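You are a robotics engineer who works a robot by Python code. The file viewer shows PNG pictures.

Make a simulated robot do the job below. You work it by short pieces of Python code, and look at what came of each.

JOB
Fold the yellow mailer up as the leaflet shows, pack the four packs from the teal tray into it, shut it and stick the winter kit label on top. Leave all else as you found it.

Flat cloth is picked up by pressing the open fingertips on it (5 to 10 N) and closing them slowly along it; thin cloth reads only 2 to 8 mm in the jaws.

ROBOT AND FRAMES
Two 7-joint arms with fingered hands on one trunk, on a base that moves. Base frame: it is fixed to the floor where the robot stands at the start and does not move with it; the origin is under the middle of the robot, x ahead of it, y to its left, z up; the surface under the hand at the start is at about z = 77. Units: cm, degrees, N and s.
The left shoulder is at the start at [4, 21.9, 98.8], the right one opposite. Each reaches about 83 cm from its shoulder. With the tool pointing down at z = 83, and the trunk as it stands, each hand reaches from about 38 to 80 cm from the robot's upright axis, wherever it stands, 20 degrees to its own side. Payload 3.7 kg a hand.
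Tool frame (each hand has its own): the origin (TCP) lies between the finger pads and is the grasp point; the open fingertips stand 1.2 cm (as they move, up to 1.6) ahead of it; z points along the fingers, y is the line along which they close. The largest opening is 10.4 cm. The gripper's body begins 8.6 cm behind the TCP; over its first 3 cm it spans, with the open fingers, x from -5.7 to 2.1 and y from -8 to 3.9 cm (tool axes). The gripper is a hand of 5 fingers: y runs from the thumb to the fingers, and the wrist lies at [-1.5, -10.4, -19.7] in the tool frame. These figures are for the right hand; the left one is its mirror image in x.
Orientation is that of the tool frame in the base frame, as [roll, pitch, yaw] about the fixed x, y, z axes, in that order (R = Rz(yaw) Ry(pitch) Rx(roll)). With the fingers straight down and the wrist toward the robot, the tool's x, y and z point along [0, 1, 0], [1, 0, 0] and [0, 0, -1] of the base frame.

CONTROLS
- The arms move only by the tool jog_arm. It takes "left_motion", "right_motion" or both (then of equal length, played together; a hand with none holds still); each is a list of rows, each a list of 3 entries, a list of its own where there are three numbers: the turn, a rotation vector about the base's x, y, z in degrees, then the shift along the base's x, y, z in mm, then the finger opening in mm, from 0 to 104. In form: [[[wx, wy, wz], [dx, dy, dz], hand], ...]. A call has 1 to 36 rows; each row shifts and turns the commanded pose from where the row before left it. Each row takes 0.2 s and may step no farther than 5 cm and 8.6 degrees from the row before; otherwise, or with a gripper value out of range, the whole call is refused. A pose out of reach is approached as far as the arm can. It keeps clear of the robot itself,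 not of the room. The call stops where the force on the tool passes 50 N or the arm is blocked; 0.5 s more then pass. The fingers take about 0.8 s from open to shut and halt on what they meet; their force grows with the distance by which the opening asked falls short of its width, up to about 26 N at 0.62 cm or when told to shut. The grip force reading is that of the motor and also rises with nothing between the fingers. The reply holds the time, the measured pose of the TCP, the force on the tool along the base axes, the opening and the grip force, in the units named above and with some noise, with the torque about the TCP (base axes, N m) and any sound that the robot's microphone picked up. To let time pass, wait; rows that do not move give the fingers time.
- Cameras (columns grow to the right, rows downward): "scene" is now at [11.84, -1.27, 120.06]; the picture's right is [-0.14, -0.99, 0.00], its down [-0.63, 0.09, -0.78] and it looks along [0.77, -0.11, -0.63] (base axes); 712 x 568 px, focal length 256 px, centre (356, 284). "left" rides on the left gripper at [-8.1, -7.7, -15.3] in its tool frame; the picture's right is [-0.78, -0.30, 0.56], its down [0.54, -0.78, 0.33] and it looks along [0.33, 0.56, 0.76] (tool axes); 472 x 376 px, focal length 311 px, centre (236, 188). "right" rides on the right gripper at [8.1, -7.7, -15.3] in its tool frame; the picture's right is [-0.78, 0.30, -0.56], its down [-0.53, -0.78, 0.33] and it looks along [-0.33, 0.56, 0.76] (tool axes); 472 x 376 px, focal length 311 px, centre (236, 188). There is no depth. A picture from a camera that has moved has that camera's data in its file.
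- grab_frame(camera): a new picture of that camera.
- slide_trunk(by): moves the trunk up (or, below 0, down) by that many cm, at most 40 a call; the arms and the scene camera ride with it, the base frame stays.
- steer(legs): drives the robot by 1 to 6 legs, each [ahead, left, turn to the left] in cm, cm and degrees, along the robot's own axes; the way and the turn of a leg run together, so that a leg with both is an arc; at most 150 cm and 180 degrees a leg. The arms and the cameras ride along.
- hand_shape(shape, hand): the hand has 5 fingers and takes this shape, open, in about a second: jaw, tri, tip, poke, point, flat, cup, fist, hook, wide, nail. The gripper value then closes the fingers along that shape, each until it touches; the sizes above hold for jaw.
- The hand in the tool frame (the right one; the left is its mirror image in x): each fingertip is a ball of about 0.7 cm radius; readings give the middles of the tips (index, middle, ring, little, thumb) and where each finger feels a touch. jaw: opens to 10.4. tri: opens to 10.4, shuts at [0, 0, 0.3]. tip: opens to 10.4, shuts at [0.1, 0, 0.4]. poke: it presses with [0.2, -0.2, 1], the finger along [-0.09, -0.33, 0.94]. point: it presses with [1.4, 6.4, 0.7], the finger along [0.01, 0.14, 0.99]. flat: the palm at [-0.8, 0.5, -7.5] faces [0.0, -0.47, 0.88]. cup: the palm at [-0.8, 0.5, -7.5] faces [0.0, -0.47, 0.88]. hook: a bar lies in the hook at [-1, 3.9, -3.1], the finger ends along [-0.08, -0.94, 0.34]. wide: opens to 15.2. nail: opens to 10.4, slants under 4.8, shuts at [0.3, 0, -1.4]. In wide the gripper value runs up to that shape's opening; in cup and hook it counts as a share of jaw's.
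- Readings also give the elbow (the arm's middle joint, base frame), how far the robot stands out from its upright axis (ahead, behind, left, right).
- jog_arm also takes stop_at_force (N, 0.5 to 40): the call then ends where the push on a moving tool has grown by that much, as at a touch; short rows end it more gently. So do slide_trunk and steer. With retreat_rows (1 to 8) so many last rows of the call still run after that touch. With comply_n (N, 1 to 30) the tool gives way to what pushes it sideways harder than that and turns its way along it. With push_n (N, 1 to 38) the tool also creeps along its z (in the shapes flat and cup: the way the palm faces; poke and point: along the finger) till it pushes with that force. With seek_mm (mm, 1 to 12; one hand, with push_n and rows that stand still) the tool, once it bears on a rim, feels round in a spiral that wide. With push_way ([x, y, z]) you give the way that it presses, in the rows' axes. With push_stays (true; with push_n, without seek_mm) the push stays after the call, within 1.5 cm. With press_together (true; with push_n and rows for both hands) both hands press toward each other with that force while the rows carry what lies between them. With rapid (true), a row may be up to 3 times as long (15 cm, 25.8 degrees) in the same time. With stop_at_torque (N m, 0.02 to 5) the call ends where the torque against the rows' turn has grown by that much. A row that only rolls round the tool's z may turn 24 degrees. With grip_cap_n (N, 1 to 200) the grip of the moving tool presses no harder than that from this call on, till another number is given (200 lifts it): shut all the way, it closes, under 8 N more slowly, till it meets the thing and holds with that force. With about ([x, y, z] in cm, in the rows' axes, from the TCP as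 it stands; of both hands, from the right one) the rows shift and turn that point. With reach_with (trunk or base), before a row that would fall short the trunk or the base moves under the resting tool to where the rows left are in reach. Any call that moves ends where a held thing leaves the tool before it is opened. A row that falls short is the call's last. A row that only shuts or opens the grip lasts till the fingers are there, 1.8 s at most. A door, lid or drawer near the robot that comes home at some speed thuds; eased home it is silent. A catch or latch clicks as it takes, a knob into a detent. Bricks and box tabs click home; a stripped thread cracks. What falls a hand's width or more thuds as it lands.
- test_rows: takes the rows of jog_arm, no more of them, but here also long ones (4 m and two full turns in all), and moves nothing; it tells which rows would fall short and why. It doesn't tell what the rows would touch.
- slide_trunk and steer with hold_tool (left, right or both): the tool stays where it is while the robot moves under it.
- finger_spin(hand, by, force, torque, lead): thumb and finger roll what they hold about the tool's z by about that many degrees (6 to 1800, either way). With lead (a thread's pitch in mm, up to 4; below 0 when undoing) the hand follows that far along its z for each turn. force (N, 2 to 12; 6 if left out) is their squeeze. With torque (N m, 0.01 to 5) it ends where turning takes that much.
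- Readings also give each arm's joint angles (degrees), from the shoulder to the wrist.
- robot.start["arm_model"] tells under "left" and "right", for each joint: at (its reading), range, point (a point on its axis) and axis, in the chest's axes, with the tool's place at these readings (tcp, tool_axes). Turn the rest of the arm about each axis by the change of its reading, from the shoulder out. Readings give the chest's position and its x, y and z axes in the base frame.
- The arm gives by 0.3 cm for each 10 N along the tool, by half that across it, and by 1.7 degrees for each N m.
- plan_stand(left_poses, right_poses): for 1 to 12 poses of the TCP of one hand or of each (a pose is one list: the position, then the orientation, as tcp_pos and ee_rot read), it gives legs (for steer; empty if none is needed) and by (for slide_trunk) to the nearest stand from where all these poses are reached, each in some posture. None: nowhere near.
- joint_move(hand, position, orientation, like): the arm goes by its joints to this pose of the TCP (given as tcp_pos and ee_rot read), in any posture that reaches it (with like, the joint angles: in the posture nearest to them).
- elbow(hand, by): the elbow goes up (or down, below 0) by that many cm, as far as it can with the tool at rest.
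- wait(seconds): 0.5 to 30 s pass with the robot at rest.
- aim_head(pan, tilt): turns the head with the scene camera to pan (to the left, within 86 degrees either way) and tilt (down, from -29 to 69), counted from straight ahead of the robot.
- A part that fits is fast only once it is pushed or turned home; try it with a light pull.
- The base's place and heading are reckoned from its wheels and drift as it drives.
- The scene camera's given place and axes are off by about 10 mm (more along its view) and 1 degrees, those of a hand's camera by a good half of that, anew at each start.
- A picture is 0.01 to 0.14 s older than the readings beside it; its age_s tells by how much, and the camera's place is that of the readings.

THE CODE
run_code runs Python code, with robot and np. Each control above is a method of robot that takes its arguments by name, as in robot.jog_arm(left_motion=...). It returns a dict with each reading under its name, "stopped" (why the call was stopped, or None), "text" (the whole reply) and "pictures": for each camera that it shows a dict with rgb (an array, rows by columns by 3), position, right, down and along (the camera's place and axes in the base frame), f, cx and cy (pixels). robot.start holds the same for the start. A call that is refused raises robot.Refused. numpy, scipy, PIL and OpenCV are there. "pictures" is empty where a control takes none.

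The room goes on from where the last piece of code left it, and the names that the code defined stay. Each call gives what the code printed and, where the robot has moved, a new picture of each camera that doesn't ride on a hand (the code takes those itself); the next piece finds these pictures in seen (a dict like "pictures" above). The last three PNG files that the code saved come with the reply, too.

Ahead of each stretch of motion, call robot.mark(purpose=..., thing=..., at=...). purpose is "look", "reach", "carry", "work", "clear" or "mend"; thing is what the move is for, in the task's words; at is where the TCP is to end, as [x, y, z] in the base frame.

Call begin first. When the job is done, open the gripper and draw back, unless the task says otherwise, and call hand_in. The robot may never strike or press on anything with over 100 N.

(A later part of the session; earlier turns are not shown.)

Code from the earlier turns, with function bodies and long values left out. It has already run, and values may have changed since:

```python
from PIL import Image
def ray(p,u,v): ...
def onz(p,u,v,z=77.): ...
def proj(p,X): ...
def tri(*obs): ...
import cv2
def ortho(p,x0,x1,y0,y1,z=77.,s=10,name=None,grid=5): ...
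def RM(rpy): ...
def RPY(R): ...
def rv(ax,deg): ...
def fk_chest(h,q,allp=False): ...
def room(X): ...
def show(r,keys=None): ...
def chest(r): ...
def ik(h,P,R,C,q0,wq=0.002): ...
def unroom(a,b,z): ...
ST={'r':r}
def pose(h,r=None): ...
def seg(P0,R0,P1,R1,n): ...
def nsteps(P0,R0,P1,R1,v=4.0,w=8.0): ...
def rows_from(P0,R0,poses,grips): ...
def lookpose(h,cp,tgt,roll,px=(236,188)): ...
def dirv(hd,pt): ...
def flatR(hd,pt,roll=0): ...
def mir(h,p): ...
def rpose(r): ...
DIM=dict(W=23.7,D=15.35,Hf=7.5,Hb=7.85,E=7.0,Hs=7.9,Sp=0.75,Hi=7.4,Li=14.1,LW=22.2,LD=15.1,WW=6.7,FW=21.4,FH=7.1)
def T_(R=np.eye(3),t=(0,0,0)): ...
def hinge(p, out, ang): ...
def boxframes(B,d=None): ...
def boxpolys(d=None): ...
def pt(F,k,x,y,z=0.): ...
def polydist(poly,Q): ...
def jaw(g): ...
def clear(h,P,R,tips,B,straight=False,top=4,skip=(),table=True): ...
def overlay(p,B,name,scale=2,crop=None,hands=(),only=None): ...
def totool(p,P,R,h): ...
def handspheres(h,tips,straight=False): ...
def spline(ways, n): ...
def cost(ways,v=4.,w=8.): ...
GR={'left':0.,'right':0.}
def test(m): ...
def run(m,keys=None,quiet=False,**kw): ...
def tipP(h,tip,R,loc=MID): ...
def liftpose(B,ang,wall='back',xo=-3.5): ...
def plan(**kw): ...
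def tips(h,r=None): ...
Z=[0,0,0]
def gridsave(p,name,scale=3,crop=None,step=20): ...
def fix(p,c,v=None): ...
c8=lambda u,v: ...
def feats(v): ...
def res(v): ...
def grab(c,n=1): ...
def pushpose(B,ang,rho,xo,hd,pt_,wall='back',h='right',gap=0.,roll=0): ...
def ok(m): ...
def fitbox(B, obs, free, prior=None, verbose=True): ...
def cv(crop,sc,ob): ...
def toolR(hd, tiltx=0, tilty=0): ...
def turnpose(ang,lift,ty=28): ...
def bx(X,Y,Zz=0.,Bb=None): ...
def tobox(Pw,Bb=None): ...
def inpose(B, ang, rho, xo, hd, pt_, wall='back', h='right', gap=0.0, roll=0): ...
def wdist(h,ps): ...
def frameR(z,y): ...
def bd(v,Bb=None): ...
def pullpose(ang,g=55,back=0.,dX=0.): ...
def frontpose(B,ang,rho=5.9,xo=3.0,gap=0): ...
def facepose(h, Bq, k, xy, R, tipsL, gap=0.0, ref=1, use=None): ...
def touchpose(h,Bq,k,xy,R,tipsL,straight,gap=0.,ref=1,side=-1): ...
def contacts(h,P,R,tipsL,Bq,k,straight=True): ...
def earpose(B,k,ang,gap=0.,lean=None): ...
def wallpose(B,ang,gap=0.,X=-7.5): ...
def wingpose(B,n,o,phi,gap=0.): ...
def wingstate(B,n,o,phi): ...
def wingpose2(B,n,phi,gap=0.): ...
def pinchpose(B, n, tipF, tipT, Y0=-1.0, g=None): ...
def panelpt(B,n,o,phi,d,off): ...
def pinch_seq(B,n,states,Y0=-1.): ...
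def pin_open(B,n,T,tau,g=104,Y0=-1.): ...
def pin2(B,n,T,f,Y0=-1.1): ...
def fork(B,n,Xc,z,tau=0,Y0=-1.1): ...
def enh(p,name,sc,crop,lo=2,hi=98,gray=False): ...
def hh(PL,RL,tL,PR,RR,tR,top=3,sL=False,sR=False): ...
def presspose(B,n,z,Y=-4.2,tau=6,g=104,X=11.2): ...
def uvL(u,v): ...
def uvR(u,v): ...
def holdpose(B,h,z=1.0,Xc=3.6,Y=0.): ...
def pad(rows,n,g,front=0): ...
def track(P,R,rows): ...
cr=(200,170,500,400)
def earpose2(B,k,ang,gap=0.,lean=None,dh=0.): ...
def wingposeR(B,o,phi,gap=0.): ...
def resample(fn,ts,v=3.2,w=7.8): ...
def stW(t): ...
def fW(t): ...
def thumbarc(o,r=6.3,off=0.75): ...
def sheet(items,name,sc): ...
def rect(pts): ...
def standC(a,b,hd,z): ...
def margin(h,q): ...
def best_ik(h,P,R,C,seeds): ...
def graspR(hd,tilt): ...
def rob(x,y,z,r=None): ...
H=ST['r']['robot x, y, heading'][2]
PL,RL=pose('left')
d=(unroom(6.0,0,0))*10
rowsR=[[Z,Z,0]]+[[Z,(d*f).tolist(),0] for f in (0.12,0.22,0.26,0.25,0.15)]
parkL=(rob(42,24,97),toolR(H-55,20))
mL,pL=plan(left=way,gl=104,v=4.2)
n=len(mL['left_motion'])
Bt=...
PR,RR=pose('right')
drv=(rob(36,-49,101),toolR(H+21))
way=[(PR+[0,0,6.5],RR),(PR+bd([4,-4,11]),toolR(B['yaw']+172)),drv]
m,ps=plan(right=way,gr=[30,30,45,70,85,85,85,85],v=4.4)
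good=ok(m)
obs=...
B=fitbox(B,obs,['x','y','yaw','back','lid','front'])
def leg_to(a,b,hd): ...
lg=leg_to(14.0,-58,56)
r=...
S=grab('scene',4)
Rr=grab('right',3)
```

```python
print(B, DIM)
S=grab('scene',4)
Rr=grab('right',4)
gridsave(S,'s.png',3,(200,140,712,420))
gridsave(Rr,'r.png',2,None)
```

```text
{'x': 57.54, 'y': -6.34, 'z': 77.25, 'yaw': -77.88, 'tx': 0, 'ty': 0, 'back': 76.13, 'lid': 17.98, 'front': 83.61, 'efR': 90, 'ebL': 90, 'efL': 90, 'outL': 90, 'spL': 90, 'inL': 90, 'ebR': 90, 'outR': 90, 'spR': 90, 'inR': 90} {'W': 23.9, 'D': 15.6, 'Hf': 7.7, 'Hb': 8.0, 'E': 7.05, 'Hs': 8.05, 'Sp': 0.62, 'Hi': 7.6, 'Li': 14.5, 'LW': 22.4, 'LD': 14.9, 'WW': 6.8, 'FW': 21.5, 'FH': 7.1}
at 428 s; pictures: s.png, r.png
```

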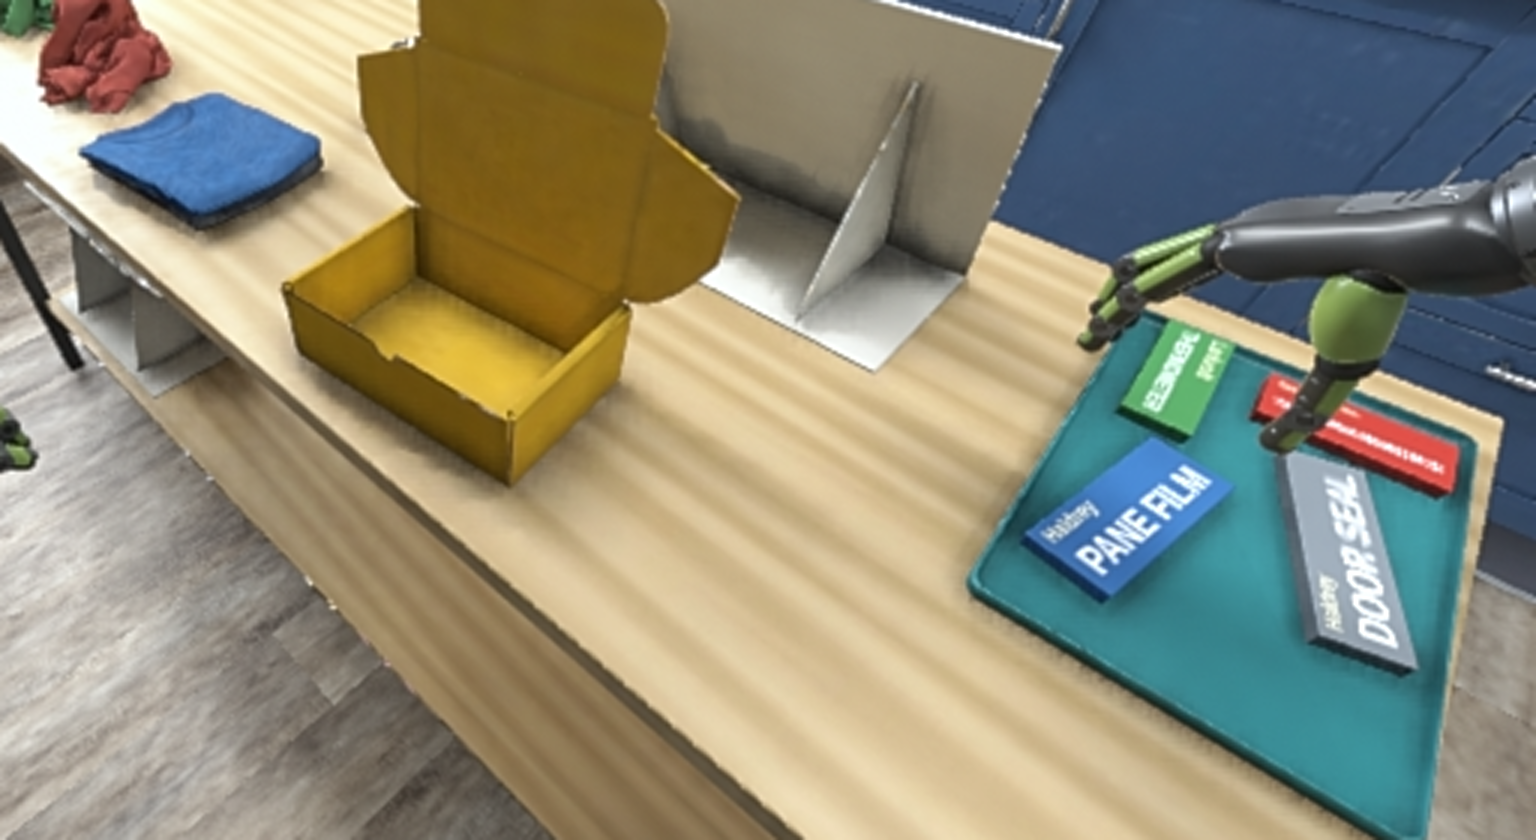

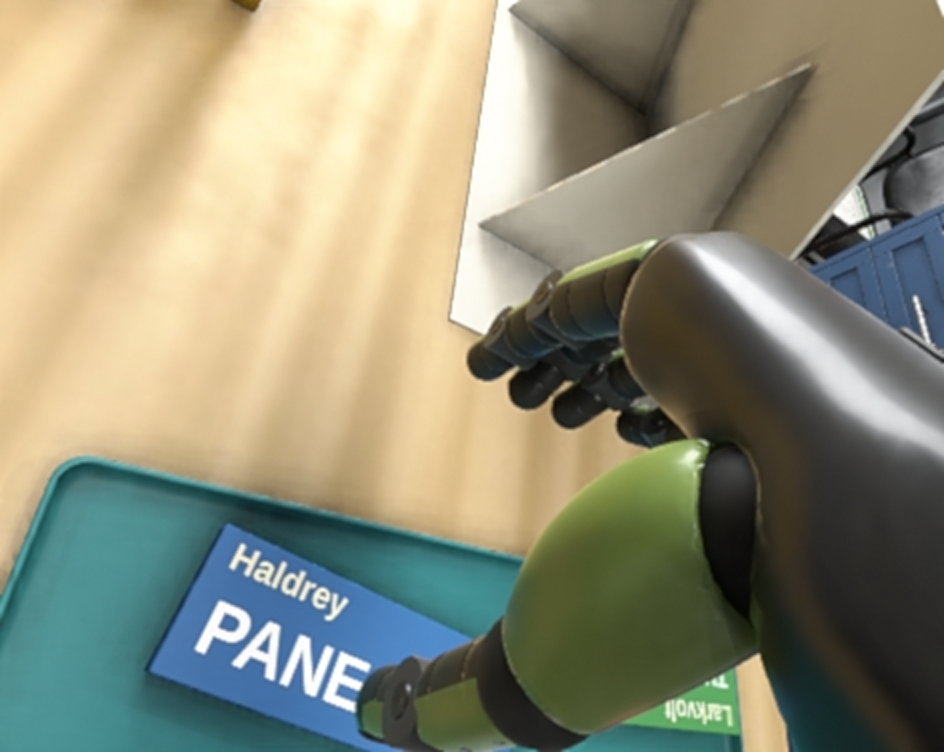

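```python
c1=(520,230,712,400); gridsave(S,'a.png',8,c1)
c2=(280,110,460,310); gridsave(S,'b.png',6,c2)
print(S['position'],S['along'], pose('right'))
```

```text
[ 28.32 -47.17 124.31] [ 0.43  0.51 -0.74] (array([ 81.88, -49.74,  92.2 ]), array([[-0.99,  0.16,  0.  ],
       [ 0.16,  0.99,  0.  ],
       [-0.  ,  0.01, -1.  ]]))
at 428 s; pictures: a.png, b.png
```

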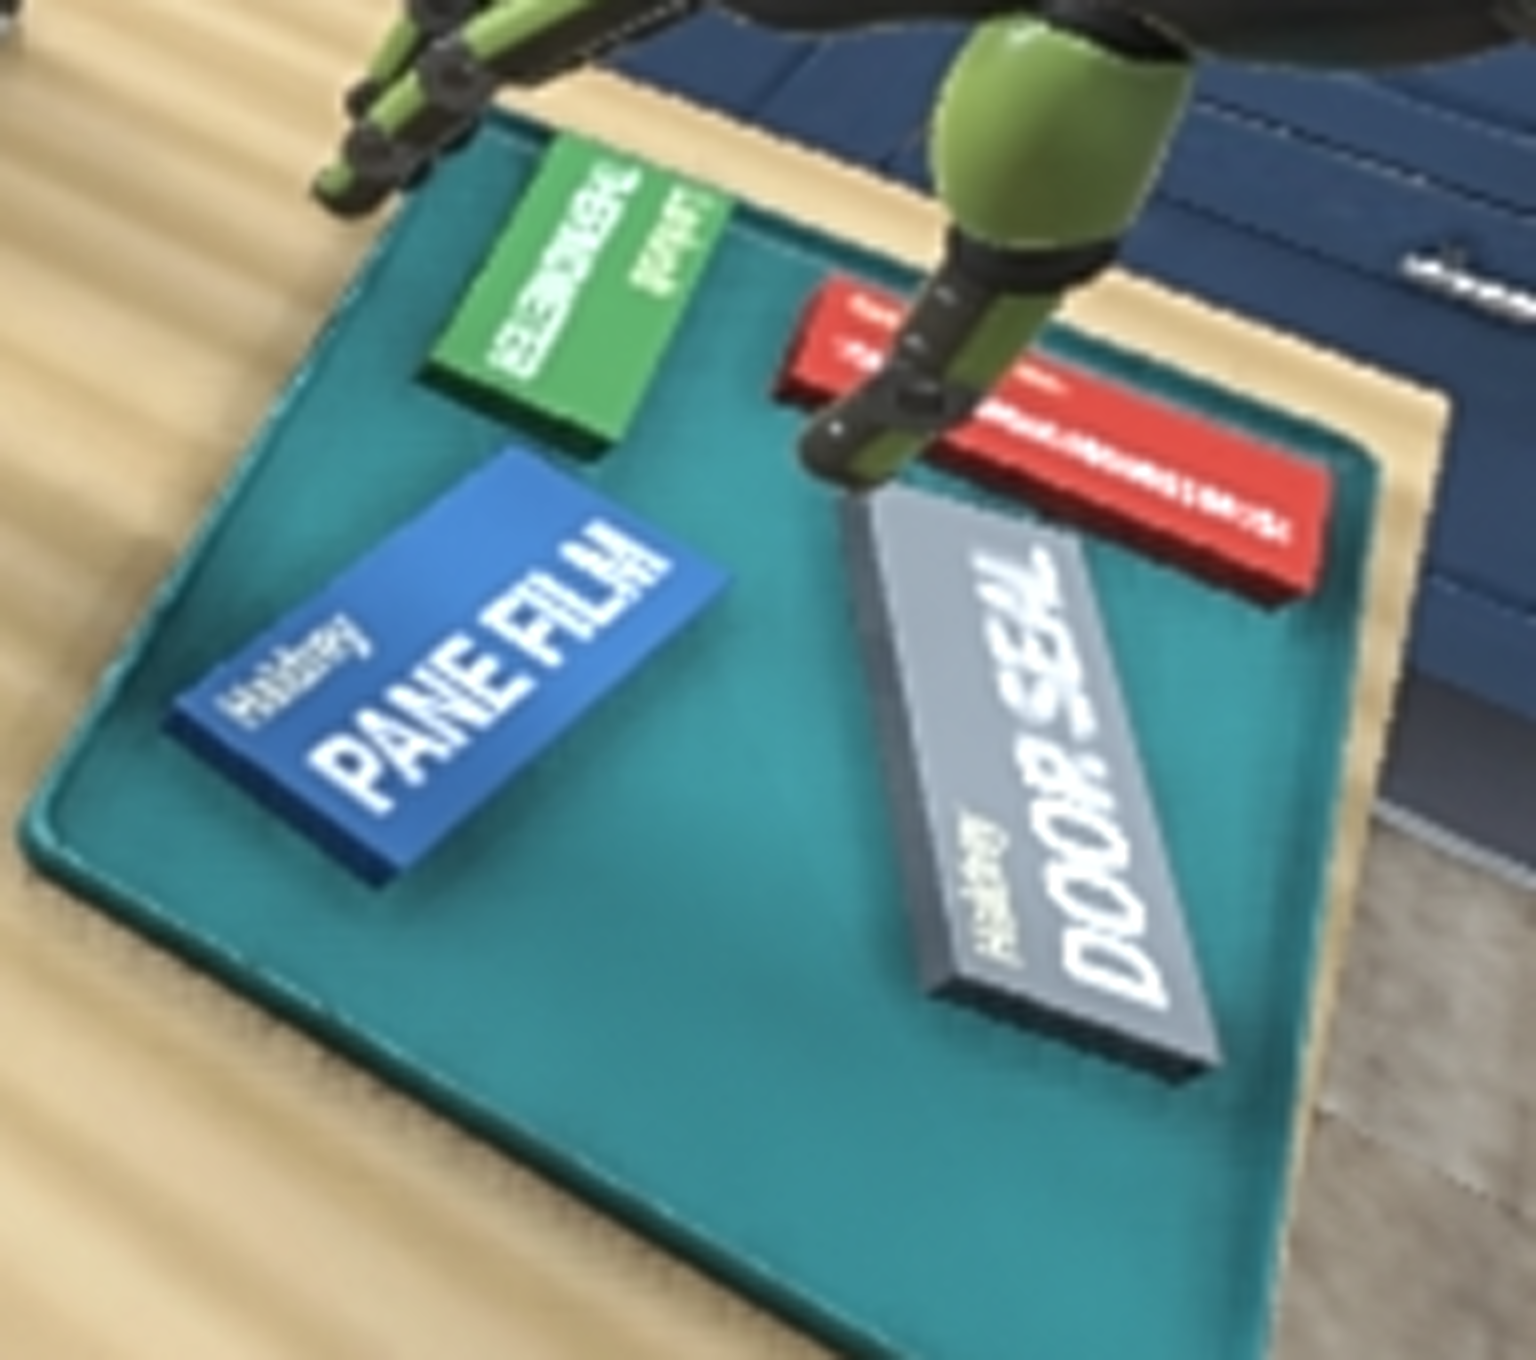

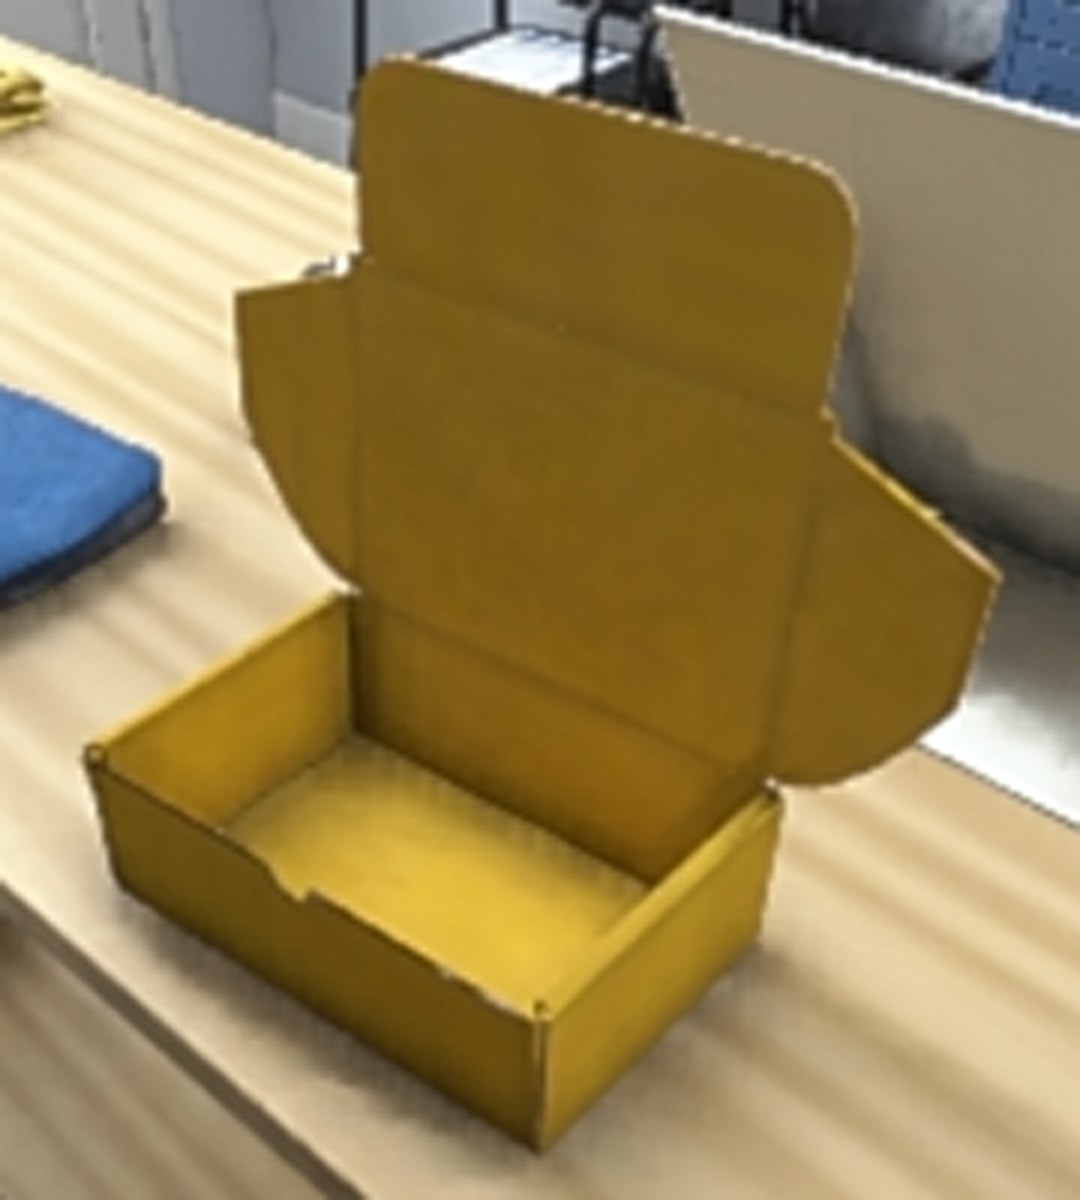

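```python
B0=dict(B,back=87,lid=0,front=87)
ob=cv(c2,6,{('base',11.95,-7.8):(541,1152),('base',-11.95,-7.8):(120,885),('base',11.95,7.8):(760,935),('wR',-11.3,6.8):(1002,575),('wL',11.3,6.8):(236,294),('front',11.8,7.7):(92,768),('front',-11.8,7.7):(535,1022),('lid',11.2,14.9):(833,412),('lid',-11.2,14.9):(355,256)})
Bn=fitbox(B0,[(S,ob)],['x','y','yaw','back','front','lid','wR','wL'])
Bn2=fitbox(B0,[(S,ob)],['x','y','z','yaw','back','front'])
overlay(S,Bn,'o.png',6,c2)
def px(c,sc,u,v): return (c[0]+u/sc,c[1]+v/sc)
# blue near corners in both cameras
for a,b in (((178,702),(227,524)),((402,866),(147,668))):
    print(tri((S,*px(c1,8,*a)),(Rr,b[0]/2,b[1]/2)))
PX={'blue':[(178,702),(515,445),(733,575),(402,866)],'grey':[(868,482),(1075,525),(1222,1063),(952,972)],'green':[(430,358),(562,130),(735,200),(617,440)],'red':[(785,372),(828,273),(1333,472),(1312,588)]}
BT={'blue':[(0,(162,724)),(3,(378,890))],'grey':[(3,(925,992)),(2,(1187,1083))],'green':[(0,(413,378)),(3,(592,462))],'red':[(0,(772,395)),(3,(1272,610))]}
for k in PX:
    hs=[]
    for i,uv in BT[k]:
        Xb=onz(S,*px(c1,8,*uv),77.5)
        zs=np.arange(77.5,81,0.02); e=[np.linalg.norm(proj(S,[Xb[0],Xb[1],z])-px(c1,8,*PX[k][i])) for z in zs]
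        hs.append((round(zs[np.argmin(e)]-77.5,2),round(min(e),2)))
    zt=77.5+np.mean([h[0] for h in hs])
    P=[onz(S,*px(c1,8,*uv),zt)[:2] for uv in PX[k]]
    print(k,hs,rect(P))
```

```text
{'x': 60.16, 'y': -7.8, 'yaw': -79.78, 'back': 87.28, 'front': 85.82, 'lid': 1.1, 'wR': -2.0, 'wL': -1.85} res [0.  0.4 0.3 0.5 0.7 0.3 0.5 0.5 0.2 0.7 1.2 1.4 0.1 0.2 1.6 0.5 1.2 0.8]
{'x': 60.25, 'y': -7.67, 'z': 77.08, 'yaw': -79.61, 'back': 87.2, 'front': 85.71} res [0.  0.5 0.4 0.6 0.9 0.4 0.1 0.7 0.2 1.1 1.2 1.1 0.1 0.1 1.9 0.4 0.5 0.7]
(array([ 78.38, -48.95,  78.92]), [0.08, 0.08])
(array([ 77.46, -54.68,  79.08]), [0.02, 0.02])
blue [(np.float64(0.94), np.float64(0.41)), (np.float64(1.08), np.float64(0.38))] (array([ 86.94, -53.  ]), np.float64(-7.926826528935397), np.float64(17.094027517547733), np.float64(5.884661667240839))
grey [(np.float64(0.86), np.float64(0.46)), (np.float64(0.94), np.float64(0.34))] (array([ 94.77, -63.81]), np.float64(-160.1987686988163), np.float64(18.369792723244842), np.float64(5.037457976671636))
green [(np.float64(0.88), np.float64(0.09)), (np.float64(1.04), np.float64(0.19))] (array([105.67, -50.05]), np.float64(4.915902087097109), np.float64(15.168179728224812), np.float64(5.018172650294302))
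red [(np.float64(0.76), np.float64(1.03)), (np.float64(1.14), np.float64(0.43))] (array([109.14, -61.37]), np.float64(-84.04446101224866), np.float64(12.258093452667213), np.float64(6.106812505009551))
at 428 s; pictures: o.png
```

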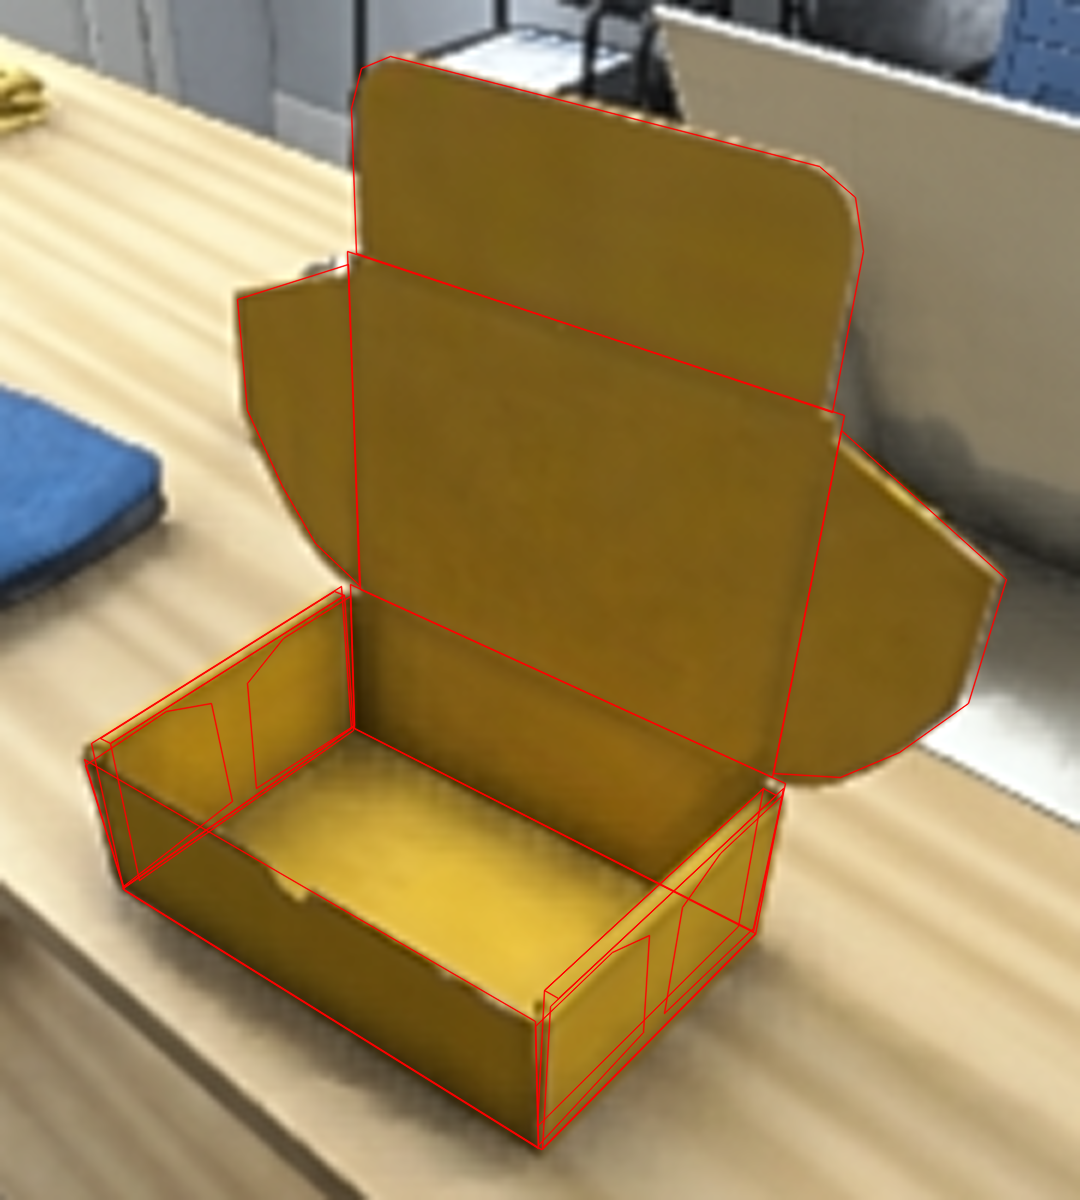

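```python
B=dict(Bn,wR=0,wL=0)
for g in (104,90,80,75,70,60,50): print(g,np.round(jaw(g),2).tolist())
PK={}
for k in PX:
    P=[onz(S,*px(c1,8,*uv),78.85)[:2] for uv in PX[k]]; PK[k]=rect(P); print(k,np.round(P,1).tolist(),np.round(PK[k][0],2),np.round(PK[k][1:],1))
rim=[onz(S,*px(c1,8,*uv),78.3) for uv in [(25,835),(300,385),(480,110),(1375,455),(1275,1355)]]
print(np.round(rim,1))
print(ST['r']['text'])
```

```text
104 [[0.6, 5.9, 0.3], [-1.1, 5.9, 0.4], [-2.8, 6.0, 0.0], [-4.3, 5.7, -1.9], [0.0, -6.0, 0.2]]
90 [[0.6, 5.2, 0.31], [-1.1, 5.2, 0.4], [-2.79, 5.3, 0.0], [-4.29, 5.07, -1.81], [0.0, -5.3, 0.21]]
80 [[0.6, 4.7, 0.32], [-1.1, 4.7, 0.4], [-2.78, 4.8, 0.0], [-4.28, 4.62, -1.74], [0.0, -4.8, 0.22]]
75 [[0.6, 4.45, 0.33], [-1.1, 4.45, 0.4], [-2.77, 4.55, 0.0], [-4.27, 4.39, -1.7], [0.0, -4.55, 0.23]]
70 [[0.6, 4.2, 0.33], [-1.1, 4.2, 0.4], [-2.77, 4.3, 0.0], [-4.27, 4.16, -1.67], [0.0, -4.3, 0.23]]
60 [[0.6, 3.7, 0.34], [-1.1, 3.7, 0.4], [-2.76, 3.8, 0.0], [-4.26, 3.71, -1.6], [0.0, -3.8, 0.24]]
50 [[0.6, 3.2, 0.35], [-1.1, 3.2, 0.4], [-2.75, 3.3, 0.0], [-4.25, 3.26, -1.54], [0.0, -3.3, 0.25]]
blue [[78.5, -48.9], [95.3, -51.2], [94.5, -57.0], [77.7, -54.7]] [ 86.51 -52.96] [-7.9 17.   5.8]
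grey [[101.4, -58.4], [103.9, -62.7], [86.5, -69.1], [84.6, -64.4]] [ 94.12 -63.65] [-160.2   18.2    5. ]
green [[97.3, -48.2], [112.3, -46.9], [112.7, -51.9], [97.8, -53.1]] [105.01 -50.03] [ 4.9 15.   5. ]
red [[104.8, -55.5], [110.9, -55.0], [112.0, -67.0], [106.1, -67.5]] [108.44 -61.25] [-84.   12.2   6.1]
[[ 72.  -48.2  78.3]
 [ 93.8 -46.1  78.3]
 [112.4 -44.6  78.3]
 [114.9 -68.   78.3]
 [ 79.7 -71.6  78.3]]
time: 424.0
left_tcp_pos: [21.79, -7.39, 87.8]
left_ee_rot: [160.1, 0.1, 94.5]
left_ft_force: [-0.9, 0.6, -0.3]
left_moment: [0.04, -0.02, 0.0]
left_gripper_width: 9.68
left_finger_force: 0.1
left_shape: jaw
left_fingertips: [[-0.55, 5.77, 0.31], [1.07, 5.92, 0.4], [2.76, 5.84, 0.03], [4.16, 5.61, -1.92], [-0.01, -5.94, 0.14]]
left_joint angles: [95.0, 85.4, -100.2, 119.4, 120.1, -34.5, -39.2]
left_elbow: [-20.12, -21.34, 105.31]
right_tcp_pos: [81.88, -49.74, 92.2]
right_ee_rot: [179.7, 0.2, 170.7]
right_ft_force: [0.1, 0.2, 0.5]
right_moment: [-0.01, -0.04, 0.01]
right_gripper_width: 8.5
right_finger_force: 0.1
right_shape: jaw
right_fingertips: [[0.62, 4.96, 0.43], [-1.2, 4.86, 0.44], [-2.72, 5.01, 0.01], [-4.23, 4.81, -1.32], [-0.01, -5.05, 0.26]]
right_joint angles: [42.4, 113.6, -46.3, 106.4, 123.4, -50.0, -29.3]
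right_elbow: [64.53, -83.91, 114.61]
trunk travel left (down, up): [-28.6, 18.5]
robot x, y, heading: [21.74, -55.98, 59.6]
stands out: [49.2, 40.4, 59.9, 59.3]
chest position: [21.42, -55.93, 105.16]
chest axes: [[0.5046, 0.8633, 0.0003], [-0.8633, 0.5046, 0.0004], [0.0002, -0.0004, 1.0]]
head pan, tilt: [-10.1, 48.1]
stops so far: 1, the hardest at 53 N
at 428 s; pictures: none, as the robot has not moved
```

```python
Rg=toolR(81.7); Pg=np.array([86.15,-52.97,80.4])
robot.mark(purpose='reach',thing='blue pack (pane film)',at=[86.15,-52.97,78.9])
m,ps=plan(right=[(Pg+[-0.6,0.5,4],Rg),(Pg,Rg)],v=3.2,gr=[85,80,78])
if ok(m): r=run(m)
Rr=grab('right',2); S1=grab('scene',2)
def drawpack(p,k,name,sc=2,z=78.85,crop=None):
    c,h,L,W=PK[k]; u=dirv(h,0)[:2]; w=np.array([-u[1],u[0]])
    Q=[np.r_[c+a*L/2*u+b*W/2*w,z] for a,b in ((-1,-1),(1,-1),(1,1),(-1,1))]
    im=np.asarray(p['rgb']).astype(np.uint8); x0,y0=crop[:2] if crop else (0,0)
    if crop: im=im[crop[1]:crop[3],crop[0]:crop[2]]
    im=cv2.resize(im,None,fx=sc,fy=sc,interpolation=cv2.INTER_CUBIC)
    q=[tuple(((proj(p,X)-[x0,y0])*sc).round().astype(int).tolist()) for X in Q]
    for a,b in zip(q,q[1:]+q[:1]): cv2.line(im,a,b,(255,0,255),1,cv2.LINE_AA)
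    Image.fromarray(im).save(name)
drawpack(Rr,'blue','r.png',3); drawpack(S1,'blue','s.png',6,crop=c1)
```

```text
time: 430.0 | right_tcp_pos: [86.14, -52.81, 80.28] | right_ee_rot: [-179.8, -0.3, 171.7] | right_ft_force: [-0.5, -0.4, -0.2] | right_moment: [0.01, 0.01, 0.0] | right_gripper_width: 8.11 | right_finger_force: 0.0 | right_joint angles: [45.7, 105.9, -67.8, 95.1, 129.9, -40.4, -50.7] | right joints allow a turn about the tool's z of: [20.0, -140.0] | robot x, y, heading: [21.74, -55.98, 59.6] | chest position: [21.43, -55.94, 105.15] | stops so far: 1, the hardest at 53 N
at 431 s; pictures: scene, r.png, s.png
```

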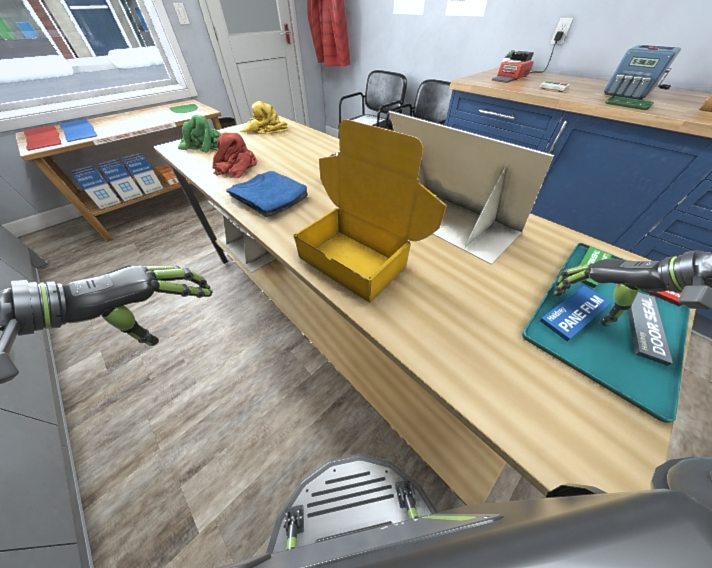

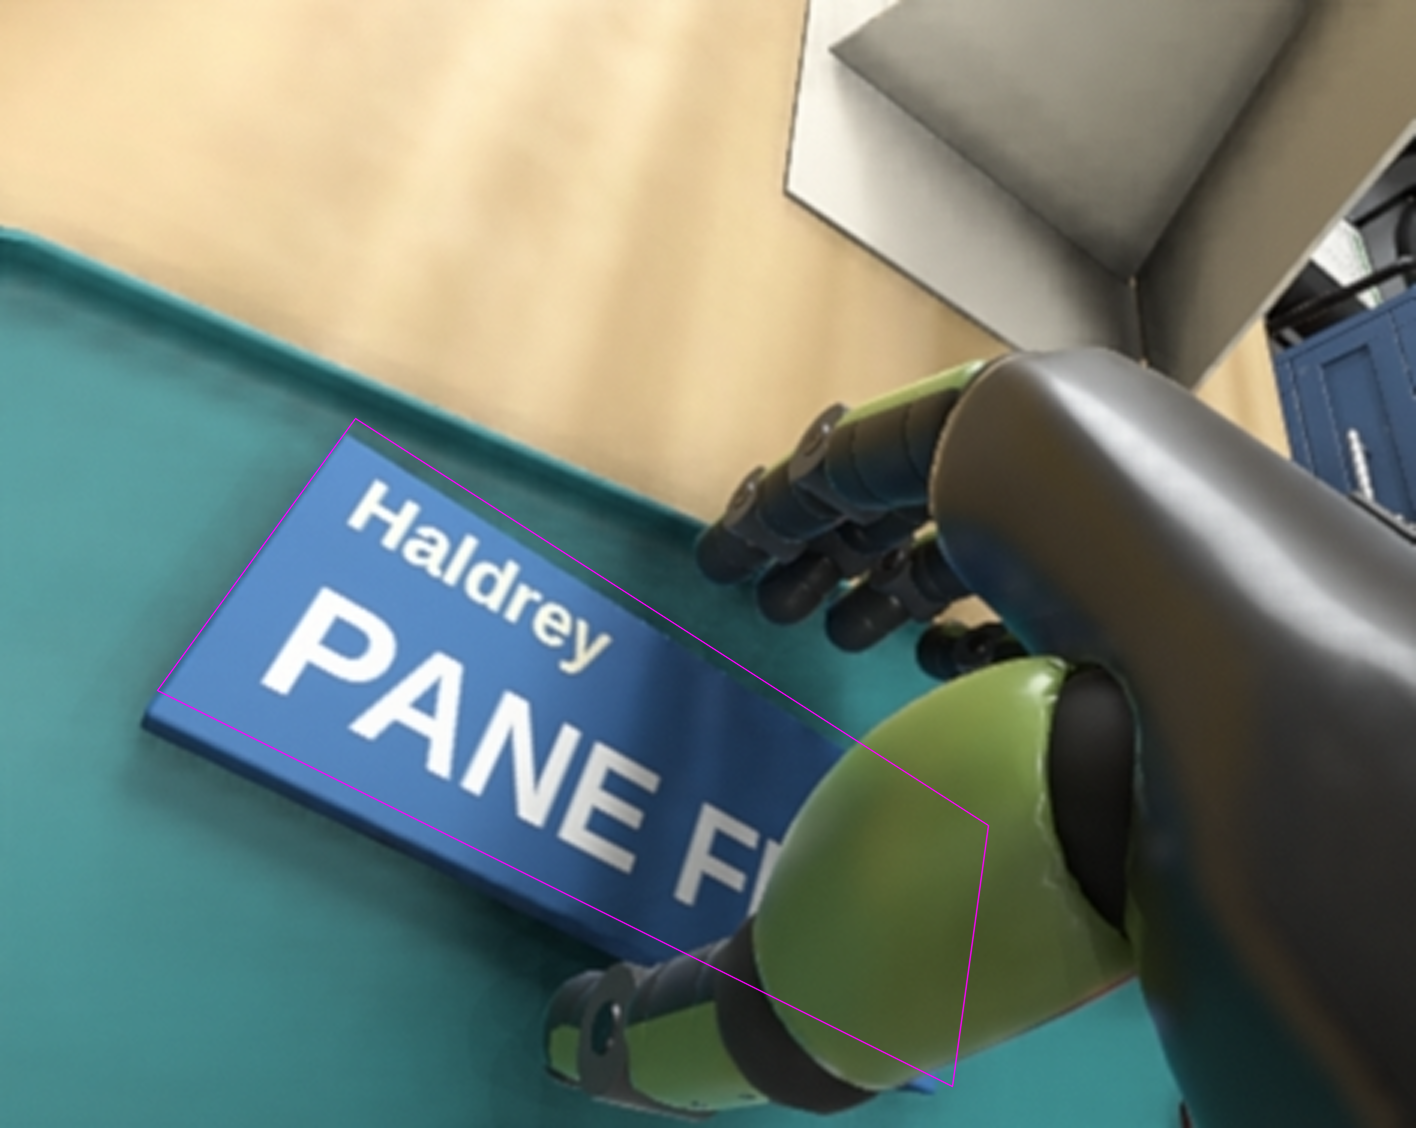

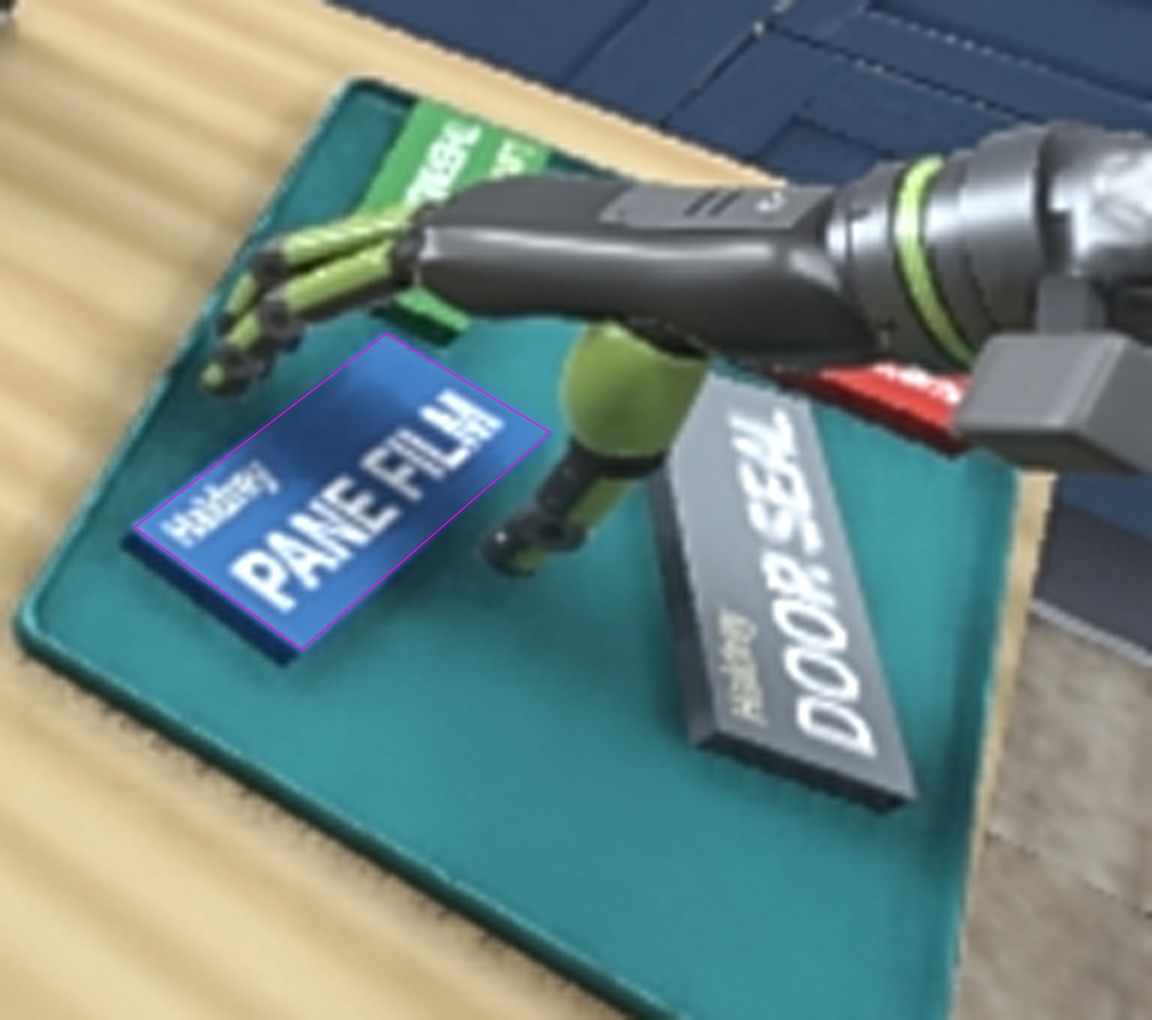

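```python
rows=[[Z,[0,-0.6,-4.5],78]]*5+[[Z,[0,0,1.5],78]]
r=robot.jog_arm(right_motion=rows,stop_at_force=3,retreat_rows=1); ST['r']=r; show(r,['right'])
print(r['right_fingertips'])
```

```text
STOPPED: stopped in row 6 (right hand): the force on the tool changed by as much as was asked; the commanded pose now lies on the row's line, as far along as the tool got | time: 434.3 | right_tcp_pos: [86.01, -52.97, 78.74] | right_ee_rot: [-179.9, -0.2, 171.7] | right_ft_force: [0.3, 0.0, 1.3] | right_moment: [0.04, 0.0, -0.01] | right_gripper_width: 8.13 | right_finger_force: 0.1 | right_touch: [-, [-0.94, 4.75, 1.24], -, -, -] | right_joint angles: [45.7, 105.0, -70.4, 95.0, 130.9, -37.9, -52.6] | right joints allow a turn about the tool's z of: [20.0, -140.0] | robot x, y, heading: [21.74, -55.98, 59.6] | chest position: [21.42, -55.95, 105.15] | stops so far: 1, the hardest at 53 N | stopped in row 6 (right hand): the force on the tool changed by as much as was asked; the commanded pose now lies on the row's line, as far along as the tool got
[[0.56, 4.55, 0.4], [-1.11, 4.61, 0.49], [-2.64, 4.65, 0.07], [-4.18, 4.45, -1.33], [0.06, -4.69, 0.27]]
at 434 s; pictures: scene
```

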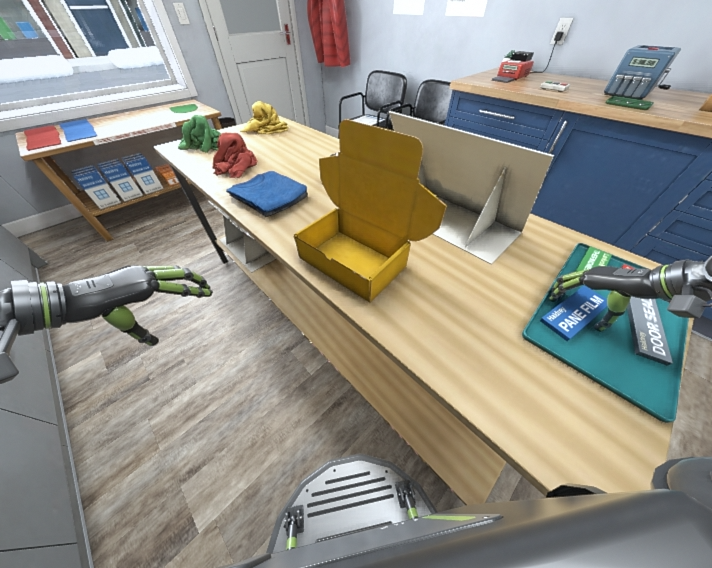

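```python
print(tri((S,*px(c1,8,178,702)),(Rr,345/3,435/3)))
print(tri((S,*px(c1,8,402,866)),(Rr,152/3,706/3)))
print(tri((S,*px(c1,8,378,890)),(Rr,142/3,724/3)))
R2=grab('right',3); gridsave(R2,'r.png',4,(20,100,340,376))
# side face height near the thumb
Xt=onz(Rr,152/3,706/3,78.6)
for z in (77.3,77.5,77.7): print(z,proj(Rr,[Xt[0],Xt[1],z])*3)
```

```text
(array([ 78.56, -49.01,  78.65]), [0.17, 0.17])
(array([ 77.77, -54.8 ,  78.74]), [0.1, 0.1])
(array([ 77.75, -54.86,  77.67]), [0.09, 0.09])
77.3 [144.1  724.11]
77.5 [145.25 721.48]
77.7 [146.42 718.8 ]
at 437 s; pictures: r.png
```

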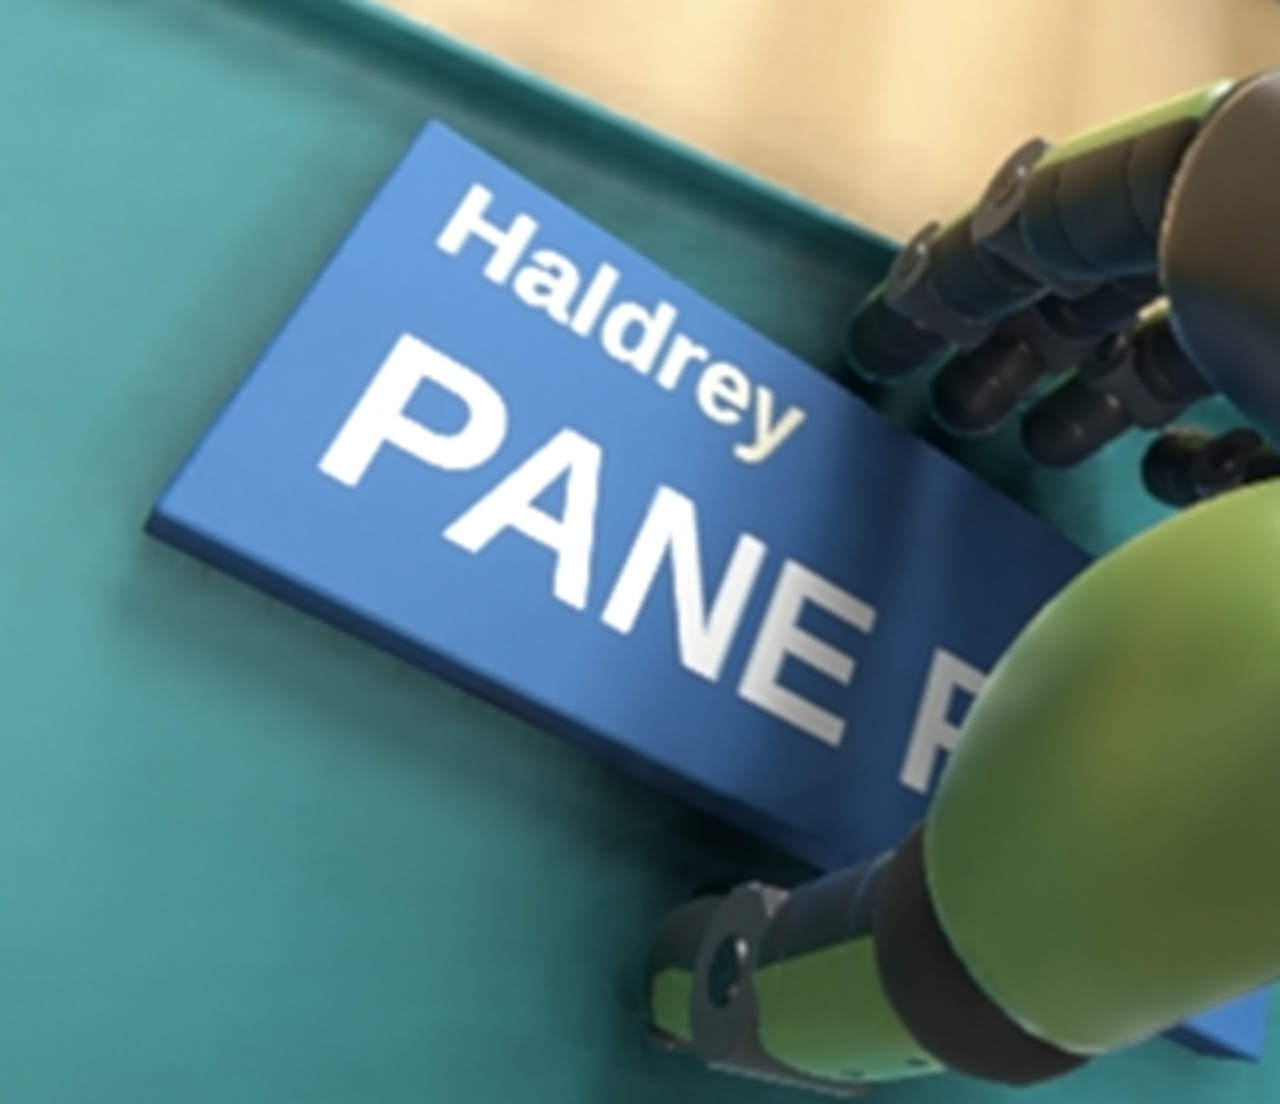

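```python
P,R=pose('right'); Rn=R@rv([1,0,0],-1.6)
rows=rows_from(P,R,[(P+[0,0,0.04],Rn)],[78])+[[Z,Z,0]]
r=robot.jog_arm(right_motion=rows,grip_cap_n=12); ST['r']=r; GR['right']=0; show(r,['right']); print(r['right_fingertips'])
```

```text
time: 440.9 | right_tcp_pos: [86.1, -53.05, 78.58] | right_ee_rot: [178.6, 0.1, 171.8] | right_ft_force: [-0.6, -0.1, 0.0] | right_moment: [-0.02, 0.0, 0.02] | right_gripper_width: 5.92 | right_finger_force: 4.2 | right_touch: [[0.62, 2.21, 0.38], -, -, -, [0.02, -3.8, 0.26]] | right_joint angles: [46.9, 105.5, -72.1, 95.2, 133.3, -36.8, -55.2] | right joints allow a turn about the tool's z of: [20.0, -140.0] | robot x, y, heading: [21.74, -55.98, 59.6] | chest position: [21.44, -55.94, 105.15] | stops so far: 1, the hardest at 53 N
[[0.62, 2.8, 0.41], [-1.09, 3.25, 0.39], [-2.73, 3.01, 0.14], [-4.23, 4.28, -1.3], [0.04, -4.61, 0.31]]
at 441 s; pictures: scene
```

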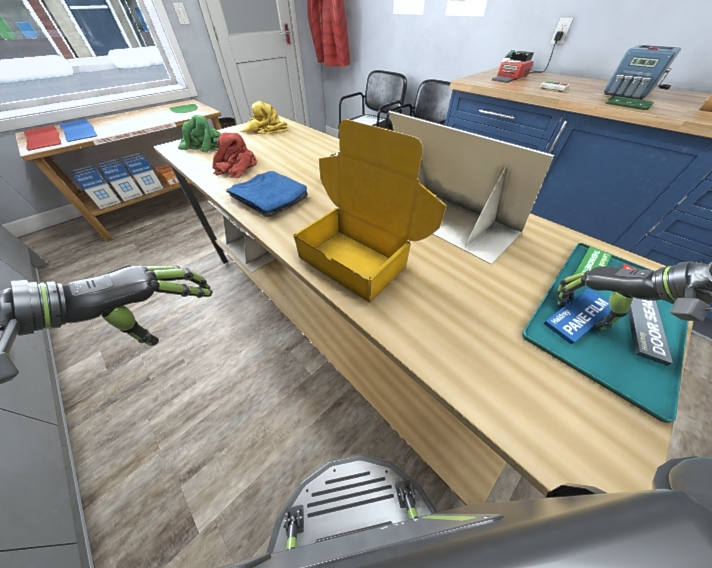

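```python
r=robot.wait(seconds=0.5); ST['r']=r; show(r,['right']); print(r['right_fingertips'])
R2=grab('right',3); gridsave(R2,'r.png',4,(20,100,340,376))
```

```text
time: 443.5 | right_tcp_pos: [86.11, -53.06, 78.58] | right_ee_rot: [178.6, 0.1, 171.8] | right_ft_force: [-0.2, 0.0, 0.0] | right_mean force: [0.09, 0.16, -0.23] | right_moment: [-0.01, 0.06, -0.01] | right_gripper_width: 5.45 | right_finger_force: 12.3 | right_touch: [[0.6, 2.23, 0.38], [-1.05, 2.3, 0.46], [-2.76, 2.31, 0.03], -, [-0.04, -3.75, 0.26]] | right_joint angles: [46.9, 105.5, -72.1, 95.2, 133.3, -36.8, -55.2] | robot x, y, heading: [21.74, -55.98, 59.6] | chest position: [21.44, -55.94, 105.15] | stops so far: 1, the hardest at 53 N
[[0.62, 2.8, 0.41], [-1.14, 2.79, 0.43], [-2.82, 2.81, -0.03], [-4.2, 4.06, -1.22], [0.01, -4.25, 0.26]]
at 444 s; pictures: scene, r.png
```

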